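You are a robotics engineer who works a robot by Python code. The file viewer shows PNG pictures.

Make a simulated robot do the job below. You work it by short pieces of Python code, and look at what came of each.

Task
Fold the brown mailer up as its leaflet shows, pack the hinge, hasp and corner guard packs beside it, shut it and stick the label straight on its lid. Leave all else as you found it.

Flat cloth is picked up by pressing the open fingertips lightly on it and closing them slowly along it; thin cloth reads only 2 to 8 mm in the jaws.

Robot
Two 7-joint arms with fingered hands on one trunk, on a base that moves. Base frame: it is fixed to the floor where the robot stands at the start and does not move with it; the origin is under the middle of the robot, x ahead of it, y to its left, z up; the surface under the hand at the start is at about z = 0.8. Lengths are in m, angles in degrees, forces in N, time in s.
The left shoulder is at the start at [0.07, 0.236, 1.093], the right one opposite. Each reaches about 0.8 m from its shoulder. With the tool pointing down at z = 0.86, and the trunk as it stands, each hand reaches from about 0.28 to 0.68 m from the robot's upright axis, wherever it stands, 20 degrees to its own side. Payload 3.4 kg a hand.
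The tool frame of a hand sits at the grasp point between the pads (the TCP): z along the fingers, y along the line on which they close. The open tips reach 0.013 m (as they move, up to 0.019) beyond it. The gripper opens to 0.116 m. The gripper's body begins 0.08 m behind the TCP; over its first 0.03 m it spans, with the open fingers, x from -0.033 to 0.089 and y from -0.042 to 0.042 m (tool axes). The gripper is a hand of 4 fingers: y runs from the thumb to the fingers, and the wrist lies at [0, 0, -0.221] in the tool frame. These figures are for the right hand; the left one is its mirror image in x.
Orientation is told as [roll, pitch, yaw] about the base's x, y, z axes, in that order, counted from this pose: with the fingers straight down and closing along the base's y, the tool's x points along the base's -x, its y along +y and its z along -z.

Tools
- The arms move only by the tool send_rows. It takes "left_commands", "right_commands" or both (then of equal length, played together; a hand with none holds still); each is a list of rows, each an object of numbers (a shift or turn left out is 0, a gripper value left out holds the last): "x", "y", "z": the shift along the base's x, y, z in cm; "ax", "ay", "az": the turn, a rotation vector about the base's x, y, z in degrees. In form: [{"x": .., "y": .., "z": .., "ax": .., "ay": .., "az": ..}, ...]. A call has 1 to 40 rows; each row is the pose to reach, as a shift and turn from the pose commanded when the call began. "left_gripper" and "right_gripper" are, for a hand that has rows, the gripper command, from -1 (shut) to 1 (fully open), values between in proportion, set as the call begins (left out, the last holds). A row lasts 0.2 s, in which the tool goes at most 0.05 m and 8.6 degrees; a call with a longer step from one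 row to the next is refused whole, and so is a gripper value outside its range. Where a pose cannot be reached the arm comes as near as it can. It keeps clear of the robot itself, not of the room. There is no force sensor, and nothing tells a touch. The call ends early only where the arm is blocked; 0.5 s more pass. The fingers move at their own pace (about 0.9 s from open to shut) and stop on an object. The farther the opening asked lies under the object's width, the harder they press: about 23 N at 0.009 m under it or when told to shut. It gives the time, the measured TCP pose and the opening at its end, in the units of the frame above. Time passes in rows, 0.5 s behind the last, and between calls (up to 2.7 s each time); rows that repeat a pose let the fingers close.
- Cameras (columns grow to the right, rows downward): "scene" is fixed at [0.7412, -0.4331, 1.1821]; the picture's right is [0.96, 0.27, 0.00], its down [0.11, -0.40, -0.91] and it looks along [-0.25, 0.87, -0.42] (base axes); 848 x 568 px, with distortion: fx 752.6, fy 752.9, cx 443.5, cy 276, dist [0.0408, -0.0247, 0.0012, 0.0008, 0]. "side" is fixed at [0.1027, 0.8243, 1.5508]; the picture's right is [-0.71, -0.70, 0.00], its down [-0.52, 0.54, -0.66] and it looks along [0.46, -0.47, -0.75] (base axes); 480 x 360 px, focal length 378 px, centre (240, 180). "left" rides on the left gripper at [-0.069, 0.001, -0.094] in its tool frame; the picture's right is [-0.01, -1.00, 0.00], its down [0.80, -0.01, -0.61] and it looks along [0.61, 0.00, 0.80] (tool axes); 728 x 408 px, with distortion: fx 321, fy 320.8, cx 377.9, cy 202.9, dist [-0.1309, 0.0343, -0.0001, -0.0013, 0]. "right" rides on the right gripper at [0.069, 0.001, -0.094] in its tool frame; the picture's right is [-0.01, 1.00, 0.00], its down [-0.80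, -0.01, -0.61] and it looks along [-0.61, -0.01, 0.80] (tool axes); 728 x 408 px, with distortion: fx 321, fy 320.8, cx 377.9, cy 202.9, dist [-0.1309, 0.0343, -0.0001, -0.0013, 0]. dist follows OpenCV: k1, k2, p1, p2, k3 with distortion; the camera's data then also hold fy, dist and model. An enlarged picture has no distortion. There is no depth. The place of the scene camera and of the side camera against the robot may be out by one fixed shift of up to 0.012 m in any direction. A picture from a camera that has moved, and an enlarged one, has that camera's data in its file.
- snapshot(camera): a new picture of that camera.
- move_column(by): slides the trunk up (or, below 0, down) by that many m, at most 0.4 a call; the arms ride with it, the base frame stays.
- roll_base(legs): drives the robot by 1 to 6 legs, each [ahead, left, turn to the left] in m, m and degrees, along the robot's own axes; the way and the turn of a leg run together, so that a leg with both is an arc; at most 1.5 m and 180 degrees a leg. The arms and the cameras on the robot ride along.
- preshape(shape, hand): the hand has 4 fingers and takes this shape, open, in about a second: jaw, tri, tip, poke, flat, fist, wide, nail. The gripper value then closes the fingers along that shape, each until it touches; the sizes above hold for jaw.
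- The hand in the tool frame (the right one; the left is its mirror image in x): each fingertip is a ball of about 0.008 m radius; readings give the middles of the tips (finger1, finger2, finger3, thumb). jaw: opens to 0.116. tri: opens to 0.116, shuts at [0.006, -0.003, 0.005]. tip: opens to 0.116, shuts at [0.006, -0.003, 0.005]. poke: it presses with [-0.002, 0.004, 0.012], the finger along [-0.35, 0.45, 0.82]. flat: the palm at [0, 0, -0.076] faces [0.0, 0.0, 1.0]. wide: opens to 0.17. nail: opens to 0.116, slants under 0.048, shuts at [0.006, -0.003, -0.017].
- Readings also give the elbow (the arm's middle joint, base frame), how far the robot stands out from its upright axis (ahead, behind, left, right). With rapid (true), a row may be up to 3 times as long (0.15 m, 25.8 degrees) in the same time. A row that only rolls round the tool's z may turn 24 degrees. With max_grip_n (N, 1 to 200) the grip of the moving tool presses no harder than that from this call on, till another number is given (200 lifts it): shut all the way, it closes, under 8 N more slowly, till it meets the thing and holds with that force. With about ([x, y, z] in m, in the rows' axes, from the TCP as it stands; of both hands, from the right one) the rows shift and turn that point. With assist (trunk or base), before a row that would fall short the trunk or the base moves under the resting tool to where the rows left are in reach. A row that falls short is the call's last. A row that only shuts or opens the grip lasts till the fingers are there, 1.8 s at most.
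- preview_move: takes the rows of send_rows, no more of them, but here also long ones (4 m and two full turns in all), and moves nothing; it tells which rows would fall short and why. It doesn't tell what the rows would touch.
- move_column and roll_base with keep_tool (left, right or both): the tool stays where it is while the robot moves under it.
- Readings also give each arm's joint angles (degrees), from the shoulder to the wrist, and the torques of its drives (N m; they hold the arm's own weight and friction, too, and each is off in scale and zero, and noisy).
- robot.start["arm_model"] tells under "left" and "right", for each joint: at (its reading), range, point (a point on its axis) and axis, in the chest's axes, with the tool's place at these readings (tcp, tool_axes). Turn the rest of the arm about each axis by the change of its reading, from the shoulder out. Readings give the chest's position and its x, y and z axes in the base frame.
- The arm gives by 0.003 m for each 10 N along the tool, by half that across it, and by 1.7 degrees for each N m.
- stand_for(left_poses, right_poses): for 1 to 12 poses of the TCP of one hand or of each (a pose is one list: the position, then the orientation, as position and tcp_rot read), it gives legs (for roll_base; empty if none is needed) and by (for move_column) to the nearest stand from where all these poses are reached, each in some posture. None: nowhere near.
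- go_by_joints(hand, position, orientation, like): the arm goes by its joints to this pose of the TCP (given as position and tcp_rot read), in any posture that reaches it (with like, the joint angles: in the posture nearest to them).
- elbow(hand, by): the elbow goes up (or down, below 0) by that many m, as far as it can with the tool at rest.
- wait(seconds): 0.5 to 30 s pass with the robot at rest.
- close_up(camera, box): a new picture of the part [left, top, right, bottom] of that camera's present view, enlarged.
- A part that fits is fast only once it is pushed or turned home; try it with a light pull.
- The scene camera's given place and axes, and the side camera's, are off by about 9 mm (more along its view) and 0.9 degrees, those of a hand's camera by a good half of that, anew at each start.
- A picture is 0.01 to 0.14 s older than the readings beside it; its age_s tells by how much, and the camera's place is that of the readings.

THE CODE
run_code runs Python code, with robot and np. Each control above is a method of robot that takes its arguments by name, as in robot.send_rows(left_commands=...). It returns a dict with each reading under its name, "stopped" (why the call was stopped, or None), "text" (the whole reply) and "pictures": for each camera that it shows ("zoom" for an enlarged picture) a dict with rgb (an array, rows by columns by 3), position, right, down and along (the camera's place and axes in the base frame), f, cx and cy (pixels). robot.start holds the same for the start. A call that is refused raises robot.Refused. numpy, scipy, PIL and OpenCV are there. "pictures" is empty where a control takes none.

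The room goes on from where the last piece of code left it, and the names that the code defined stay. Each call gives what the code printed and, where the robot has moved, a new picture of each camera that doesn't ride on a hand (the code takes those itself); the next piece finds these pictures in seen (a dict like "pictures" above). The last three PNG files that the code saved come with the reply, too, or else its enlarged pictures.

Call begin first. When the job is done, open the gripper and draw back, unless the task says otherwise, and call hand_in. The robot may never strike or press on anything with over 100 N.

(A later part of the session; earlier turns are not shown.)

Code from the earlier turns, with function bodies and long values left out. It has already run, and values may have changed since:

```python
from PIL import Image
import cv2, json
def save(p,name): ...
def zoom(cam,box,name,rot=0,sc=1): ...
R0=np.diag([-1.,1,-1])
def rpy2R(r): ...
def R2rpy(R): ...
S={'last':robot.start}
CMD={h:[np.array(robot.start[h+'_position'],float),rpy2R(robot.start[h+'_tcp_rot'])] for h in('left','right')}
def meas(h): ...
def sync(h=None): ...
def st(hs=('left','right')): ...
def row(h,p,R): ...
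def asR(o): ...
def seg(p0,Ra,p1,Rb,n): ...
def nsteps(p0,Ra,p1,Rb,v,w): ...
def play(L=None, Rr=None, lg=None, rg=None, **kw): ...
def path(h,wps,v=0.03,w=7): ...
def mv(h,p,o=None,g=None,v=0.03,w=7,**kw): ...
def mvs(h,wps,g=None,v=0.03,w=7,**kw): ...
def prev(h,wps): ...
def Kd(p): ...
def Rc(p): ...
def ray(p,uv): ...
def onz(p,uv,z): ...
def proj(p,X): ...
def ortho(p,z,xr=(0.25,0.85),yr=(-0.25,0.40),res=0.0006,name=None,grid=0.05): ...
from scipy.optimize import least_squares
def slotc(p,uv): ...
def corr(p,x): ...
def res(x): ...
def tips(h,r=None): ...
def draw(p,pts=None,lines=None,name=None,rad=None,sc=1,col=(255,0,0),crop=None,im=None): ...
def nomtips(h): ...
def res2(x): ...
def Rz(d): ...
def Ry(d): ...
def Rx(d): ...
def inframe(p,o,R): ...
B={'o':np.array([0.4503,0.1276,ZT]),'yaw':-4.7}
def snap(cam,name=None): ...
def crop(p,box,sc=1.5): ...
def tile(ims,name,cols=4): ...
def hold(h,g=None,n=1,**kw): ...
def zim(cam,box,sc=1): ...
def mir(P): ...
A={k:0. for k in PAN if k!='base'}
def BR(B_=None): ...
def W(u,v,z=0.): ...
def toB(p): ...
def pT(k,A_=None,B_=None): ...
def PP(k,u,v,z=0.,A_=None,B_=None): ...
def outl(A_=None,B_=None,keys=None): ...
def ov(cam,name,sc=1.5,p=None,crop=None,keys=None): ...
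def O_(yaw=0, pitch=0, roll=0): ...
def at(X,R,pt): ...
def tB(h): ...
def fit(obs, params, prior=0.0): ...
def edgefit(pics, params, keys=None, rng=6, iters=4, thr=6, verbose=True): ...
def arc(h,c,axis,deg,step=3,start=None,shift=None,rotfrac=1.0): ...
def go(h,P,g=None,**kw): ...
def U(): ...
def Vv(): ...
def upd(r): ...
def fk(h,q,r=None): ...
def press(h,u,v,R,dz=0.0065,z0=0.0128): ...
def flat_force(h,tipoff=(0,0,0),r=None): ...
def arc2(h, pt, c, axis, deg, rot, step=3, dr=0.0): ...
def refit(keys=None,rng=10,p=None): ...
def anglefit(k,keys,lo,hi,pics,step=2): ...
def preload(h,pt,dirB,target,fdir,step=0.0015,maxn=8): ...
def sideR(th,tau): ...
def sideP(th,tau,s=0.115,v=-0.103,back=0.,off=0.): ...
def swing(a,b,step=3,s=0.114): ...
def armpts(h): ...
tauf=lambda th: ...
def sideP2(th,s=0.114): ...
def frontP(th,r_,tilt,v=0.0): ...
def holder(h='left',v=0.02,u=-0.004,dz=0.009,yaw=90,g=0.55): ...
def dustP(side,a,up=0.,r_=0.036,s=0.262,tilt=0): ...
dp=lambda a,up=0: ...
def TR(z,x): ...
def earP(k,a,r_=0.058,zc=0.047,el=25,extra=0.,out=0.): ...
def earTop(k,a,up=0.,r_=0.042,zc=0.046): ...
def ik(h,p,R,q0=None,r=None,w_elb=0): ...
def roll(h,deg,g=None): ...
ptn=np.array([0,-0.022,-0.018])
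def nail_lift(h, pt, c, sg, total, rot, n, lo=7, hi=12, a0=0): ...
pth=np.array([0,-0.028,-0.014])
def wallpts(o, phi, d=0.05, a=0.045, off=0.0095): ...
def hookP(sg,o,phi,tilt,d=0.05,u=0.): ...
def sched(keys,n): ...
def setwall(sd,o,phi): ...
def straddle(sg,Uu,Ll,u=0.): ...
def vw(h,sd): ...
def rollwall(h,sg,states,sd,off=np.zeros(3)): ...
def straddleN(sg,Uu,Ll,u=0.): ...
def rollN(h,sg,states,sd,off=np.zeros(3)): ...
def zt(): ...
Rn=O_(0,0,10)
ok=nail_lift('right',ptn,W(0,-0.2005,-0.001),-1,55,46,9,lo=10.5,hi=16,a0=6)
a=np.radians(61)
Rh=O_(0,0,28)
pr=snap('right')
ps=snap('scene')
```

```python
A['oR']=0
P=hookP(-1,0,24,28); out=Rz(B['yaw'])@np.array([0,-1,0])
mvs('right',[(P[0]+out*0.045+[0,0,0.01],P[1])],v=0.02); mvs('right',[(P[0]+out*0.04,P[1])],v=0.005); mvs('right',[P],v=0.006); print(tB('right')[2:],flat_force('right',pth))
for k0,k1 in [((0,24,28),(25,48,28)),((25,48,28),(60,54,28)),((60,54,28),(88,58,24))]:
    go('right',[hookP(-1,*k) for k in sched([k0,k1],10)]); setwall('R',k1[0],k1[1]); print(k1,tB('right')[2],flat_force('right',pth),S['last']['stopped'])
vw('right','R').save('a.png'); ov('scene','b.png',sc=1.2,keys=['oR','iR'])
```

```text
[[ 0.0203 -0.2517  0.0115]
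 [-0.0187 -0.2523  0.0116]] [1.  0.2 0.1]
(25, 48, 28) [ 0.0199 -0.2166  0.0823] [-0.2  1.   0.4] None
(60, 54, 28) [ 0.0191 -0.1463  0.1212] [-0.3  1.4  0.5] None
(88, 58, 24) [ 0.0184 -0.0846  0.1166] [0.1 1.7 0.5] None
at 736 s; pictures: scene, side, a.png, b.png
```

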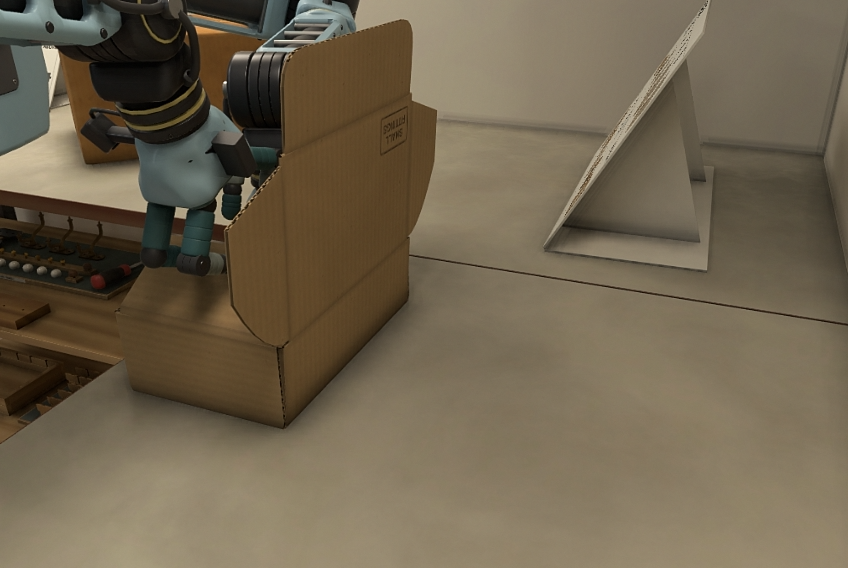

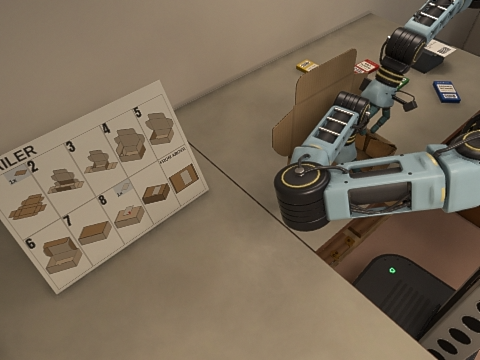

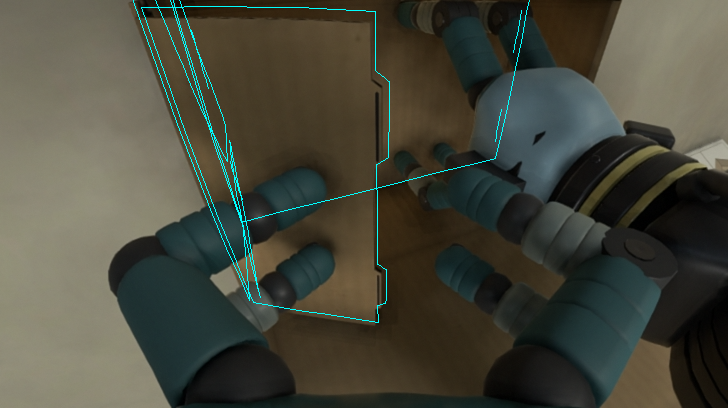

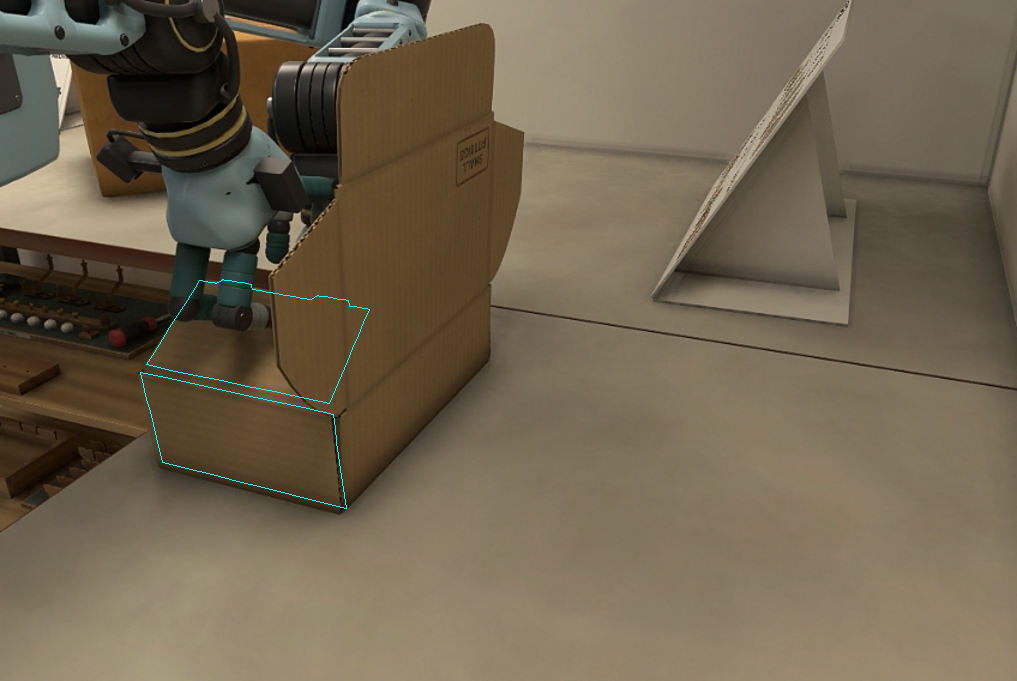

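```python
go('right',[hookP(-1,*k) for k in sched([(88,58,24),(70,35,28),(52,24,28)],7)])
vw('right','R').save('a.png')
R=CMD['right'][1]; mv('right',CMD['right'][0]+Rz(B['yaw'])@np.array([0,-0.008,0.05]),v=0.012)
mv('right',CMD['right'][0]+Rz(B['yaw'])@np.array([0,-0.08,0.0]),v=0.025); sync('right')
pr=snap('right'); ps=snap('scene'); setwall('R',60,30)
anglefit('oR',['oR'],30,90,[pr,ps],1); anglefit('iR',['iR'],-10,50,[pr,ps],1); print(A['oR'],A['iR'])
draw(pr,lines=outl(keys=['oR','iR','base']),col=(0,255,255),name='b.png'); draw(ps,lines=outl(keys=['oR','iR']),col=(0,255,255),name='c.png')
```

```text
52.0 23.0
at 742 s; pictures: scene, side, a.png, b.png, c.png
```

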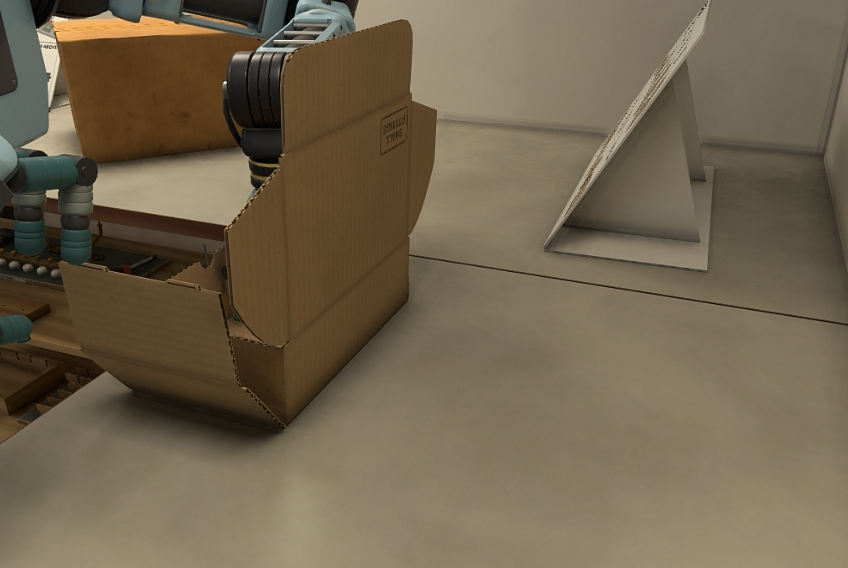

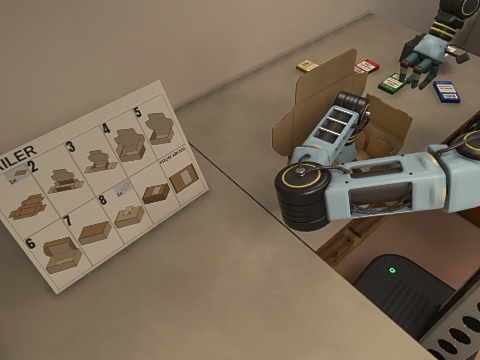

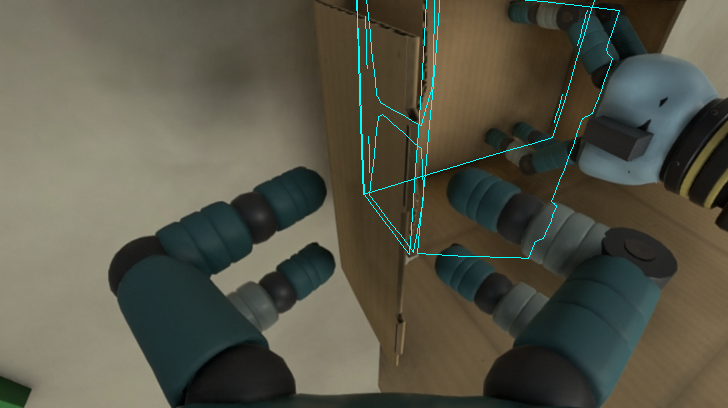

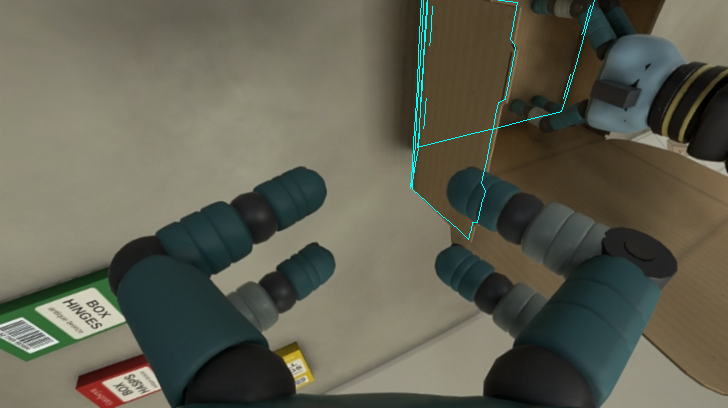

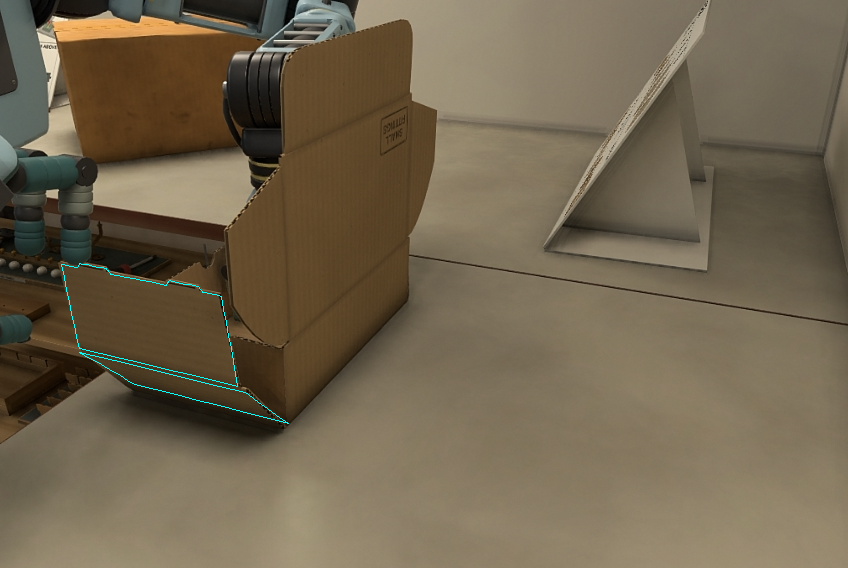

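```python
PA,gA,tA=straddleN(-1,*wallpts(89,60)); print(gA,tA,toB(PA[0]))
mvs('right',[(PA[0]+out*0.125+[0,0,0.03],PA[1]),(PA[0]+out*0.115,PA[1])],g=gA,v=0.02); sync('right'); st(['right']); print(tB('right'))
mvs('right',[(PA[0]+out*0.06,PA[1])],v=0.012); i1=vw('right','R')
mvs('right',[(PA[0]+out*0.004,PA[1])],v=0.008); setwall('R',87,60); print(tB('right'),flat_force('right')); i2=vw('right','R')
tile([i1,i2],'a.png',2)
```

```text
0.21122339805759482 54.74314298720258 [-0.     -0.108   0.0802]
right [0.3853, -0.08, 0.8822] [54.8, -0.4, -4.8] gap 0.0703 err [0. 0. 0.] q [85.0, 84.9, -111.8, 133.1, 124.5, -33.6, -69.9] elb [0.1697, -0.4657, 1.1159]
[[-0.0207 -0.1985  0.1134]
 [ 0.0171 -0.1976  0.1139]
 [ 0.0192 -0.2472  0.0435]
 [-0.0191 -0.2478  0.0428]]
[[-0.019  -0.0816  0.1143]
 [ 0.0182 -0.082   0.1141]
 [ 0.019  -0.1318  0.0439]
 [-0.0193 -0.1321  0.0437]] [ 1.9 -0.8 -1.2]
at 747 s; pictures: scene, side, a.png
```

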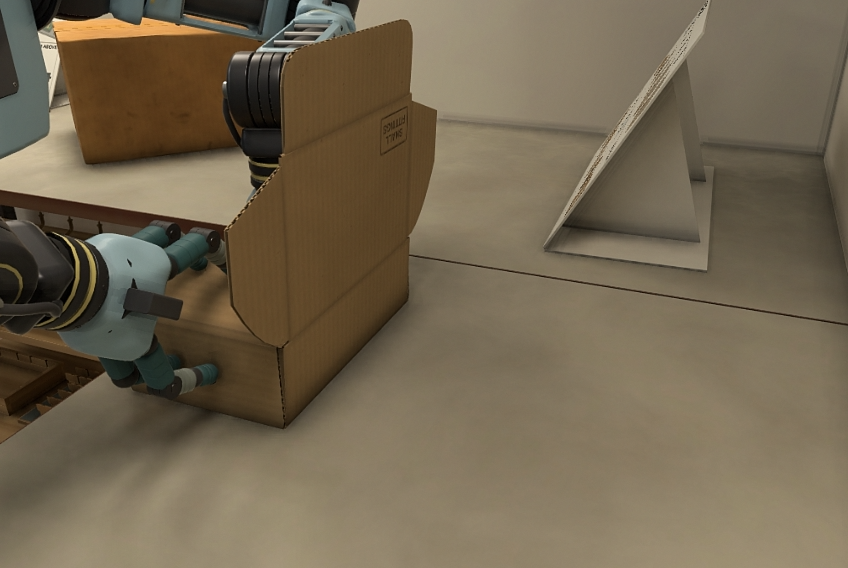

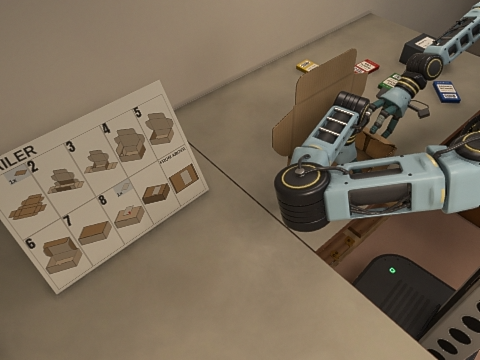

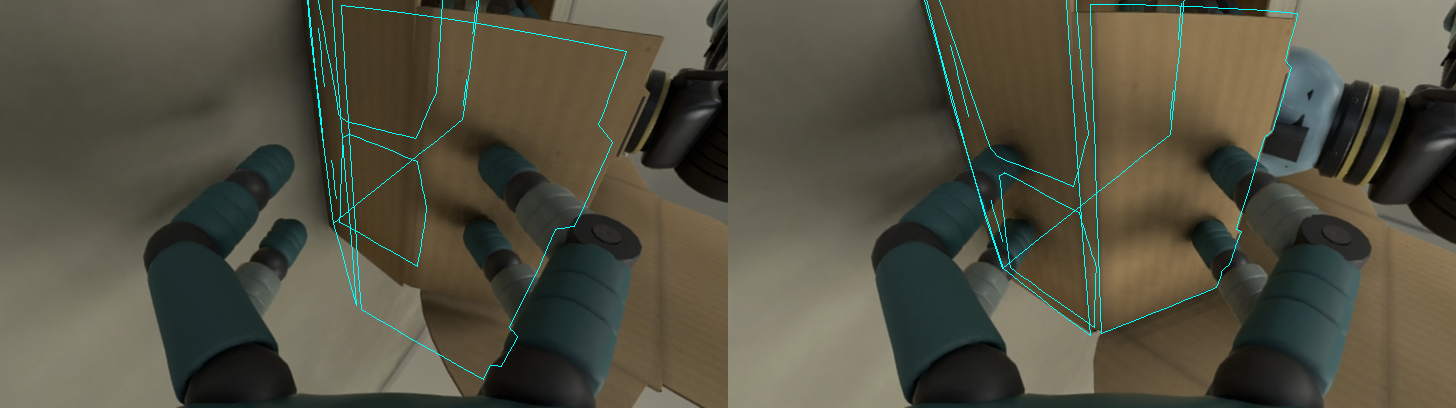

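```python
offR=np.array([0,-0.0025,0])
rollN('right',-1,[(89,ph,0.05,0.045) for ph in (70,80,90,100,110,120,130)],'R',offR); i1=vw('right','R')
rollN('right',-1,[(89,140,0.048,0.043),(89,150,0.045,0.04),(89,160,0.042,0.038),(89,170,0.04,0.036)],'R',offR); i2=vw('right','R')
pl=snap('left'); uv=proj(pl,[W(-0.07,-0.115,0),W(0.07,-0.115,0)]); print(uv); c=uv.mean(0); BXL=(int(c[0]-105),int(c[1]-25),int(c[0]+105),min(408,int(c[1]+40)))
tile([i1,i2,draw(pl,lines=outl(keys=['base']),col=(0,255,255)),zim('left',BXL)],'a.png',2)
```

```text
70 g 0.18 tilt 49 gap 0.0689 [-0.0789  0.1025 -0.1309  0.0444] [1.8 1.8 2.1] tcp [ 0.0001 -0.106   0.075 ]
80 g 0.14 tilt 42 gap 0.0678 [-0.0753  0.0934 -0.1314  0.0429] [-0.1  2.7  2.5] tcp [ 0.     -0.1038  0.0694]
90 g 0.09 tilt 36 gap 0.0674 [-0.0728  0.0831 -0.1314  0.0425] [0.5 3.  2.2] tcp [-0.0001 -0.1022  0.0649]
100 g 0.02 tilt 30 gap 0.0674 [-0.0692  0.0731 -0.132   0.0395] [0.8 4.1 2.3] tcp [-0.0006 -0.1005  0.0585]
110 g -0.03 tilt 23 gap 0.0673 [-0.0664  0.0637 -0.1315  0.0353] [0.8 2.1 0.9] tcp [ 0.0007 -0.0982  0.0509]
120 g -0.08 tilt 17 gap 0.067 [-0.0656  0.0518 -0.1327  0.0316] [ 0.7 -0.3 -0.1] tcp [-0.0003 -0.0987  0.0424]
130 g -0.14 tilt 10 gap 0.0649 [-0.0683  0.0429 -0.1346  0.0335] [ 0.3 -1.4 -0.2] tcp [ 0.0009 -0.0996  0.0366]
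140 g -0.24 tilt 6 gap 0.0595 [-0.0743  0.0372 -0.1374  0.0326] [ 0.6 -1.  -0.1] tcp [ 0.0008 -0.1044  0.0285]
150 g -0.44 tilt 5 gap 0.0527 [-0.0811  0.0346 -0.1396  0.0291] [ 1.2 -2.3 -0.2] tcp [ 0.0005 -0.1085  0.022 ]
160 g -0.57 tilt 5 gap 0.0461 [-0.0887  0.0348 -0.1384  0.0302] [ 0.1 -3.  -0.3] tcp [ 0.0011 -0.1121  0.0185]
170 g -0.69 tilt 6 gap 0.0222 [-0.1004  0.0362 -0.1328  0.0322] [ 0.8 -2.2 -0.2] tcp [-0.0002 -0.1148  0.0156]
[[277.3381 351.3144]
 [471.4137 350.9959]]
at 760 s; pictures: scene, side, a.png
```

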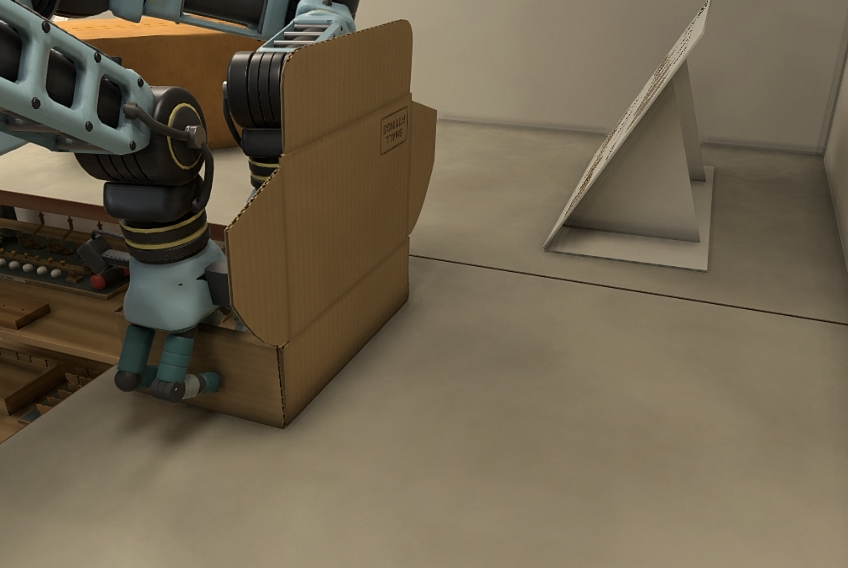

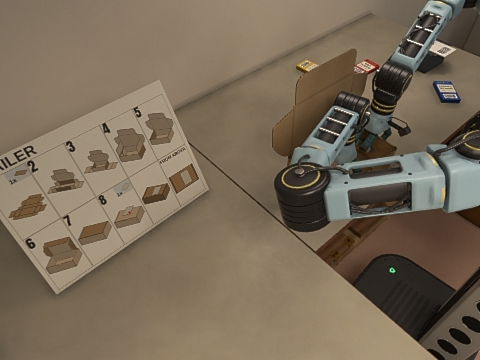

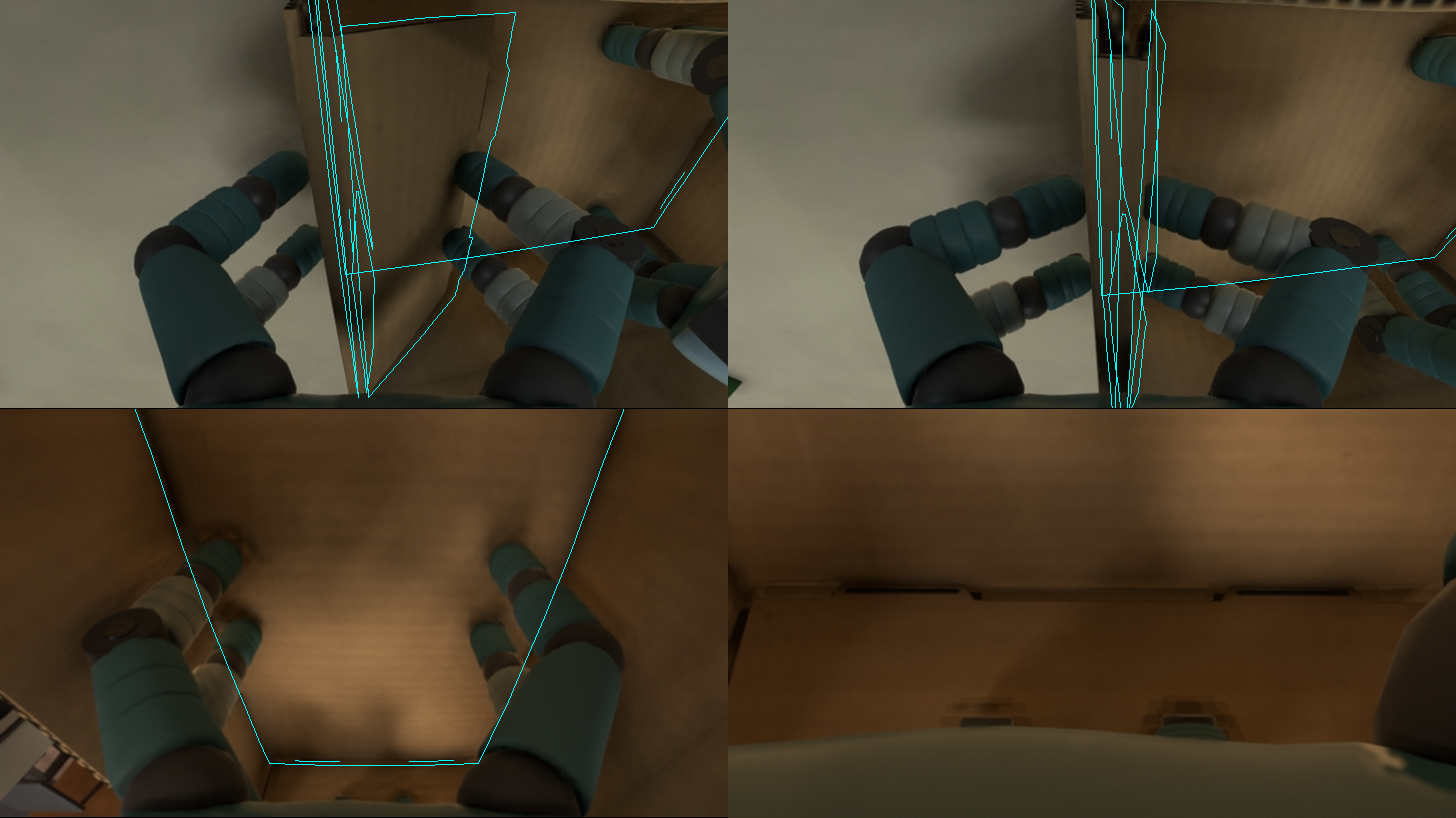

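```python
ims=[]
def zt(): ims.append(zim('left',BXL).crop((0,120,728,260)))
r=mv('right',W(0,-0.119,0.001),O_(0,2,0),v=0.003); print(np.round(toB(r['right_position']),4),r['right_joint torques'],flat_force('right')); zt()
r=hold('right',-1,5,max_grip_n=5); print(r['right_finger_gap'],tB('right'),flat_force('right')); zt()
for z in (-0.005,-0.009,-0.013,-0.016,-0.019):
    r=mv('right',W(0,-0.119,z),O_(0,2,0),v=0.003); zz=toB(r['right_position'])
    print(z,np.round(zz,4),'give mm',round((zz[2]-z)*1000,1),r['right_finger_gap'],r['right_joint torques']); zt()
    if zz[2]-z>0.014: break
tile(ims,'a.png',2); snap('right','b.png')
```

```text
[-0.0007 -0.1186 -0.0013] [13.26, 0.28, 3.91, -0.68, -0.09, -0.38, 0.07] [ 0.8 -1.6 -0. ]
0.0109 [[-0.0181 -0.1068  0.0169]
 [ 0.0196 -0.1059  0.018 ]
 [ 0.0198 -0.1317  0.0164]
 [-0.0179 -0.1315  0.0176]] [ 0.4  3.8 -0. ]
-0.005 [ 0.0026 -0.1205 -0.0042] give mm 0.8 0.011 [11.32, -1.7, 4.21, -1.69, -0.38, 1.24, 0.0]
-0.009 [ 0.001  -0.1192 -0.0046] give mm 4.4 0.0113 [9.83, -1.95, 3.53, -1.32, -0.45, 2.0, 0.03]
-0.013 [ 0.0009 -0.1195 -0.0048] give mm 8.2 0.0114 [5.5, -3.7, 1.42, -0.23, -0.19, 2.29, 0.03]
-0.016 [ 0.0009 -0.1193 -0.005 ] give mm 11.0 0.0114 [3.05, -4.4, -0.14, 0.16, -0.13, 2.52, 0.04]
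-0.019 [ 0.0009 -0.1186 -0.0069] give mm 12.1 0.0113 [0.3, -5.54, -1.64, -0.07, -0.04, 2.73, 0.1]
at 768 s; pictures: scene, side, a.png, b.png
```

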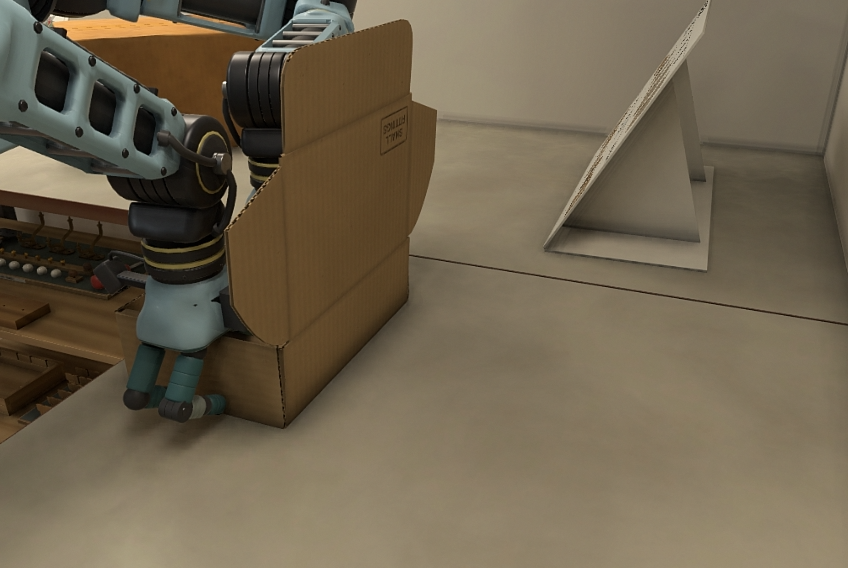

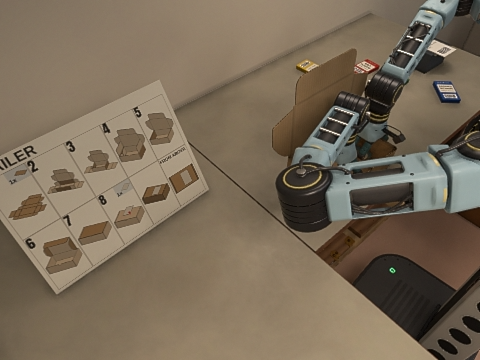

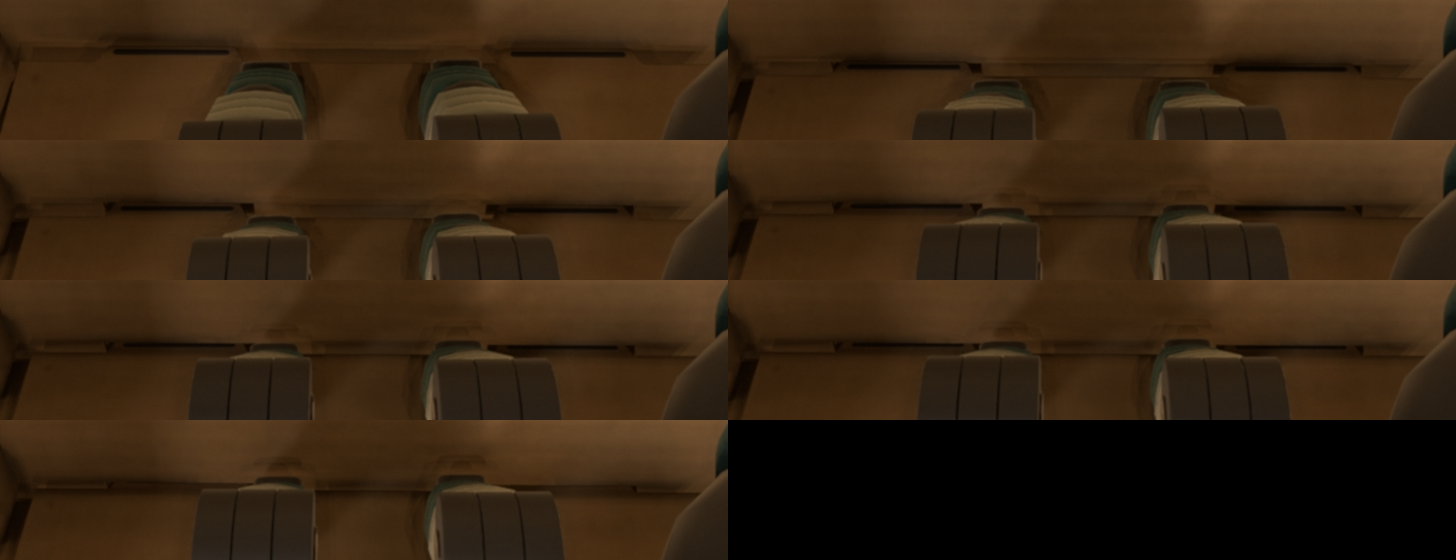

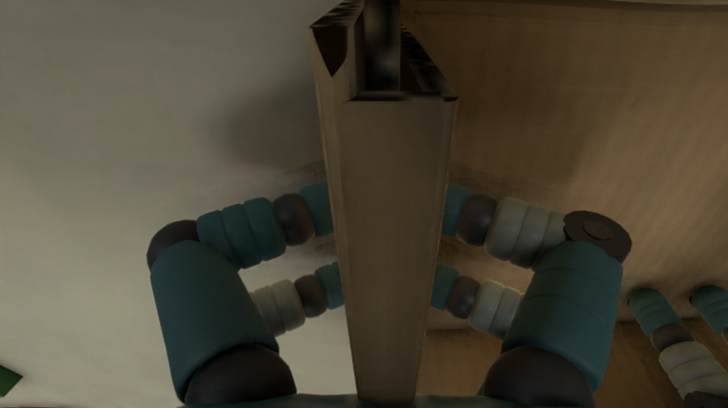

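```python
mv('right',W(0,-0.119,-0.008),v=0.004); hold('right',0.0,4,max_grip_n=23); mv('right',W(0,-0.119,0.05),O_(0),v=0.01); mv('right',W(-0.015,-0.125,0.12),v=0.02)
setwall('R',90,180)
zim('left',BXL).resize((1456,818),Image.LANCZOS).save('a.png'); vw('right','R').save('b.png')
```

```text
at 775 s; pictures: scene, side, a.png, b.png
```

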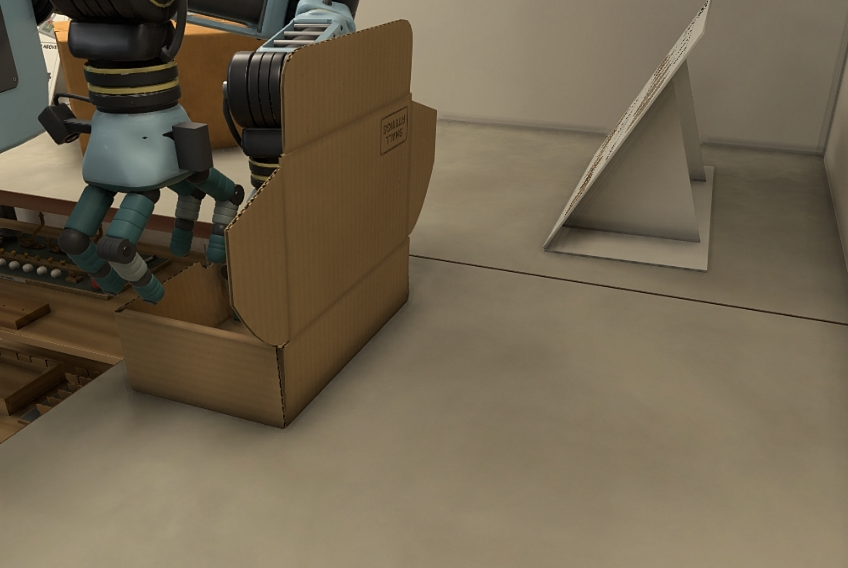

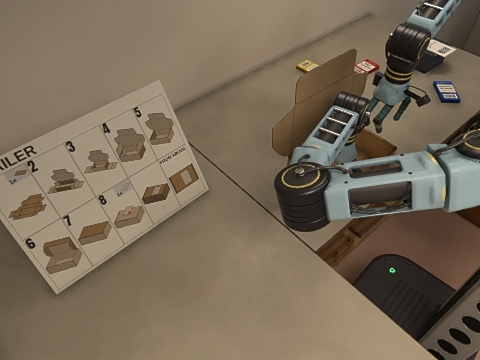

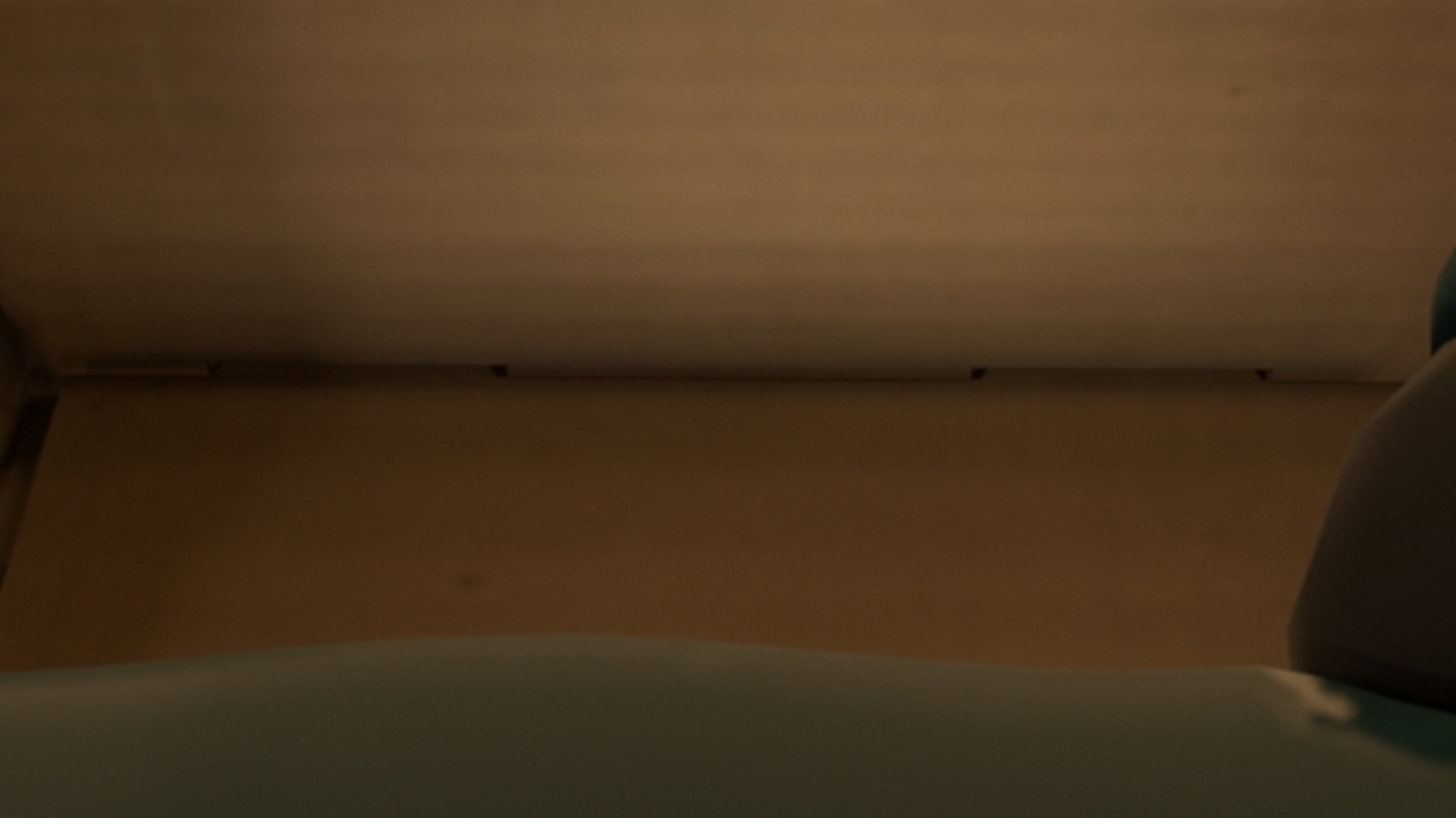

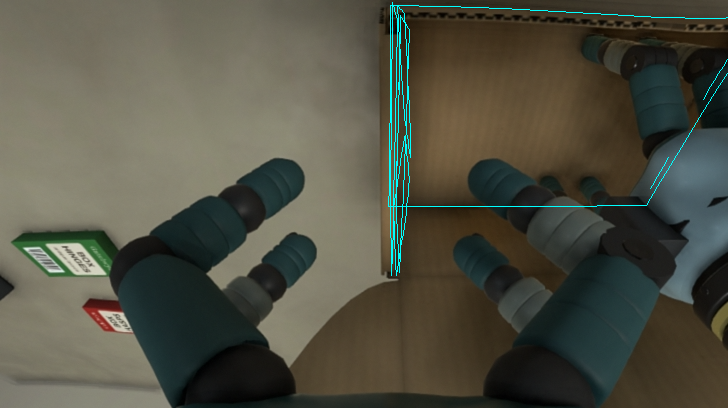

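```python
mv('left',W(-0.004,0.03,0.03),v=0.008); mv('left',W(-0.025,0.035,0.135),v=0.025); mvs('left',[(W(-0.06,0.17,0.14),O_(90)),(W(-0.06,0.26,0.14),O_(90))],v=0.03)
upd(robot.preshape(shape='jaw',hand='right')); sync()
Rd=lambda yaw=0,pitch=0: Ry(pitch)@Rz(yaw)@R0
mvs('right',[(np.array([0.39,-0.12,0.96]),Rd(0)),(np.array([0.42,-0.33,0.96]),Rd(0))],v=0.04); st()
q1=snap('right','a.png')
mv('right',np.array([0.54,-0.33,0.94]),Rd(0),v=0.03); q2=snap('right','b.png'); st(['right'])
mv('right',np.array([0.37,-0.42,0.94]),Rd(-10),v=0.03); q3=snap('right','c.png'); st(['right'])
```

```text
left [0.3699, 0.4082, 0.9434] [-0.2, 0.0, 85.0] gap 0.0897 err [ 0.7 -1.8  0.3] q [77.2, 100.8, -70.7, 133.5, -83.8, 92.9, 28.2] elb [0.0992, 0.5507, 1.1434]
right [0.4195, -0.333, 0.9594] [0.2, 0.2, -0.1] gap 0.1152 err [-0.5 -3.  -0.6] q [128.2, 89.9, -118.5, 121.4, 95.3, -98.3, -58.1] elb [0.1502, -0.4654, 1.1336]
right [0.5388, -0.3329, 0.9405] [0.2, 0.4, -0.1] gap 0.1152 err [-1.2 -2.9  0.5] q [119.6, 64.3, -122.8, 92.6, 102.5, -84.1, -65.9] elb [0.2525, -0.4301, 1.1904]
right [0.3676, -0.421, 0.9405] [0.3, -0.1, -10.0] gap 0.1152 err [-2.4 -1.   0.5] q [124.9, 109.3, -112.4, 120.9, 86.1, -104.6, -66.6] elb [0.076, -0.4613, 1.0891]
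at 788 s; pictures: scene, side, a.png, b.png, c.png
```

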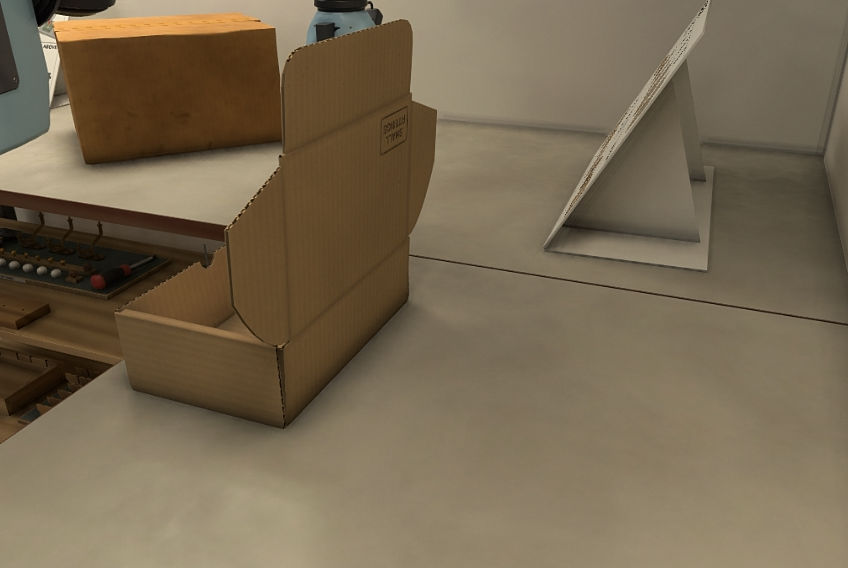

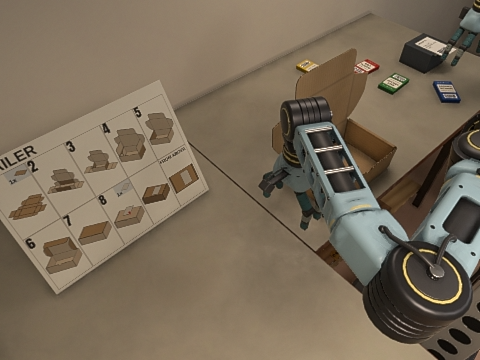

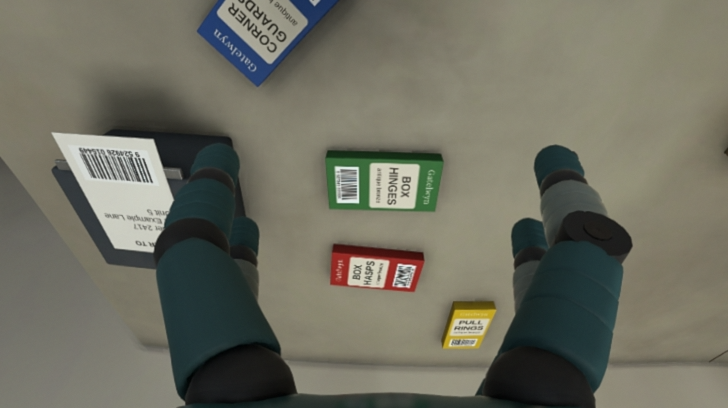

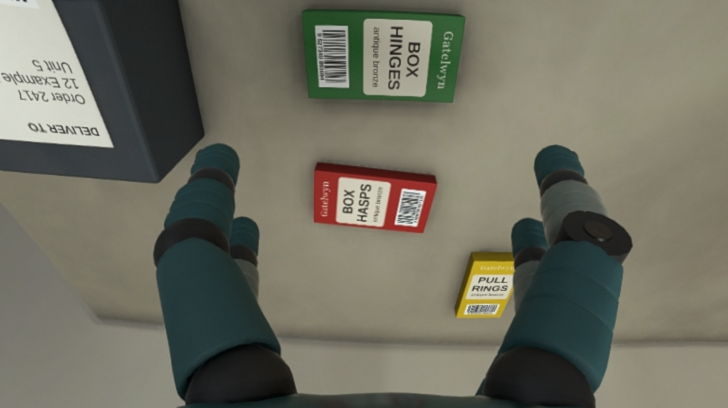

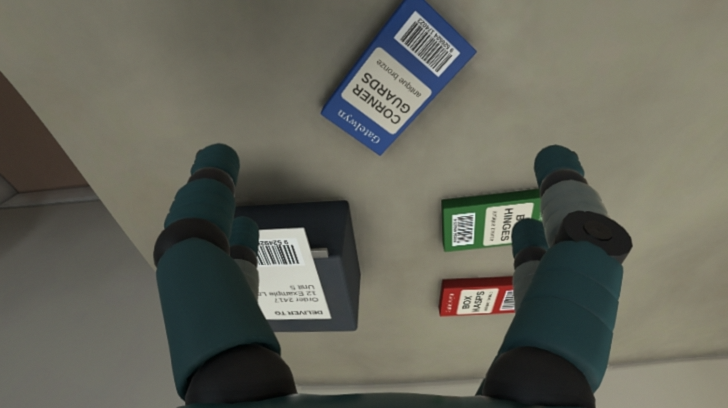

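```python
ZT=0.799
def cub(x):
    c=np.array([[sx*x[3]/2,sy*x[4]/2,z] for sx in(1,-1) for sy in(1,-1) for z in(0,x[5])]); return c@Rz(x[2]).T+[x[0],x[1],x[6] if len(x)>6 else ZT]
def cmask(p,col):
    h=cv2.cvtColor(np.asarray(p['rgb']).astype(np.uint8),cv2.COLOR_RGB2HSV).astype(int); H,S_,V=h[...,0],h[...,1],h[...,2]
    m={'green':(H>45)&(H<80)&(S_>90),'red':((H<6)|(H>168))&(S_>120),'blue':(H>103)&(H<125)&(S_>110),'yellow':(H>18)&(H<32)&(S_>150)}[col]&(V>20)
    return m.astype(np.uint8)
def hullpts(p,col,near):
    m=cmask(p,col); n,lab,stt,cen=cv2.connectedComponentsWithStats(m); c=proj(p,near)[0]
    k=min([i for i in range(1,n) if stt[i,4]>150],key=lambda i:np.linalg.norm(cen[i]-c))
    hl=cv2.convexHull(np.argwhere(lab==k)[:,::-1].astype(np.int32)); mm=np.zeros_like(m); cv2.fillConvexPoly(mm,hl,1)
    cs=cv2.findContours(mm,cv2.RETR_EXTERNAL,cv2.CHAIN_APPROX_NONE)[0][0][:,0].astype(float)
    return cs[(cs[:,1]>2)&(cs[:,1]<m.shape[0]-3)&(cs[:,0]>2)&(cs[:,0]<m.shape[1]-3)][::2]
def fitpack(col,x0,pics,free=(0,1,2,3,4,5)):
    x0=np.array(x0,float); Cs=[hullpts(p,col,[x0[0],x0[1],0.81]) for p in pics]; sc=np.array([.001,.001,1,.001,.001,.001,.001])[list(free)]
    def X(d): x=x0.copy(); x[list(free)]+=d*sc; return x
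    def fr(d):
        r=[]
        for p,cs in zip(pics,Cs):
            c=cub(X(d)); c=np.r_[c,[(a+b)/2 for a in c for b in c]]; hl=cv2.convexHull(proj(p,c).astype(np.float32))
            r+=[cv2.pointPolygonTest(hl,(float(a),float(b)),True)-0.4 for a,b in cs]
        return np.array(r)
    s=least_squares(fr,np.zeros(len(free))+0.5,diff_step=None,x_scale=1,loss='soft_l1',jac=lambda d:np.array([(fr(d+e*0.2)-fr(d-e*0.2))/0.4 for e in np.eye(len(d))]).T)
    x=X(s.x); print(col,np.round(x,4),'med',np.round(np.median(np.abs(s.fun)),2)); return x
def cubl(x):
    c=cub(x); return [c[[1,3,7,5,1]],c[[0,2,6,4,0]]]+[c[[i,i+1]] for i in(0,2,4,6)]
PK={}
PK['green']=fitpack('green',[0.5,-0.33,90,0.1,0.055,0.02],[q1,q2])
PK['red']=fitpack('red',[0.62,-0.33,85,0.1,0.055,0.02],[q1,q2])
PK['blue']=fitpack('blue',[0.37,-0.42,135,0.1,0.055,0.02],[q1,q3])
PK['yellow']=fitpack('yellow',[0.76,-0.21,0,0.1,0.055,0.02],[q1])
tile([draw(p,lines=sum([cubl(x) for x in PK.values()],[]),col=(255,0,255)) for p in(q1,q2,q3)],'a.png',2)
```

```text
green [ 0.5073 -0.3349 87.937   0.1048  0.0573  0.0141] med 0.27
red [ 0.6305 -0.3435 82.1921  0.1041  0.0555  0.0162] med 0.28
blue [  0.356   -0.4111 130.9451   0.1019   0.0559   0.0196] med 0.2
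yellow [ 0.7618 -0.2104 -2.3315  0.1009  0.057   0.0147] med 0.08
at 788 s; pictures: a.png
```

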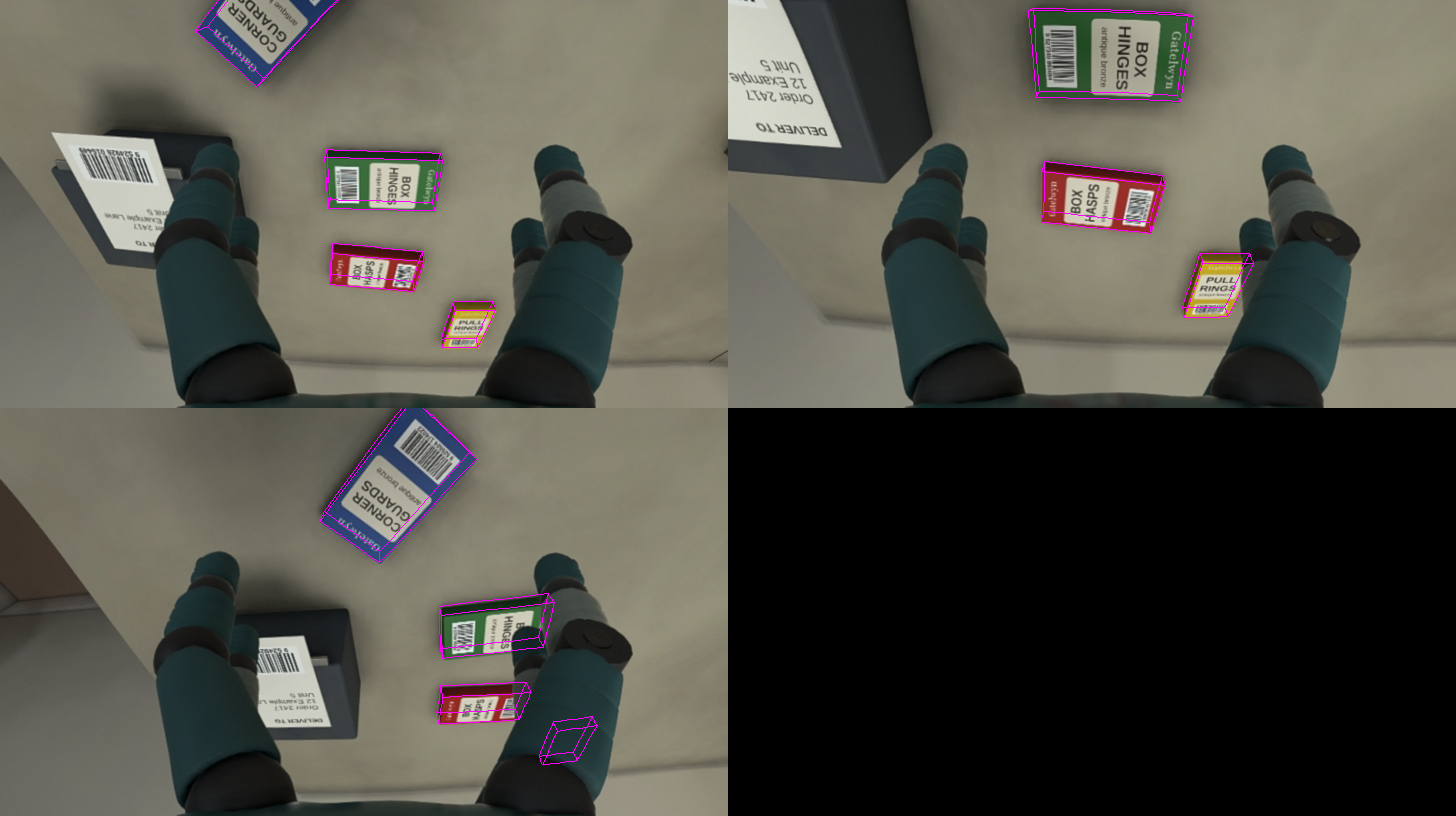

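```python
for k in('green','red','blue'): PK[k][3:6]=[0.103,0.056,0.017]
def hoverpack(col):
    x=PK[col]; R=Rd(x[2]-90); mv('right',np.array([x[0],x[1],0.90]),R,g=1,v=0.035); sync('right'); mv('right',np.array([x[0],x[1],0.855]),R,v=0.015)
    p=snap('right'); PK[col]=x=fitpack(col,x,[p],free=(0,1,2,3,4)) ; sync('right'); st(['right'])
    return draw(p,lines=cubl(x),col=(255,0,255))
i1=hoverpack('blue'); i1.save('a.png')
```

```text
blue [  0.3574  -0.4144 131.0913   0.1029   0.055    0.017 ] med 0.19
right [0.3565, -0.4111, 0.8551] [-0.1, 0.2, 41.1] gap 0.1152 err [0. 0. 0.] q [115.6, 112.4, -120.4, 124.0, 78.3, -89.9, -116.9] elb [0.0525, -0.4567, 1.0839]
at 791 s; pictures: scene, side, a.png
```

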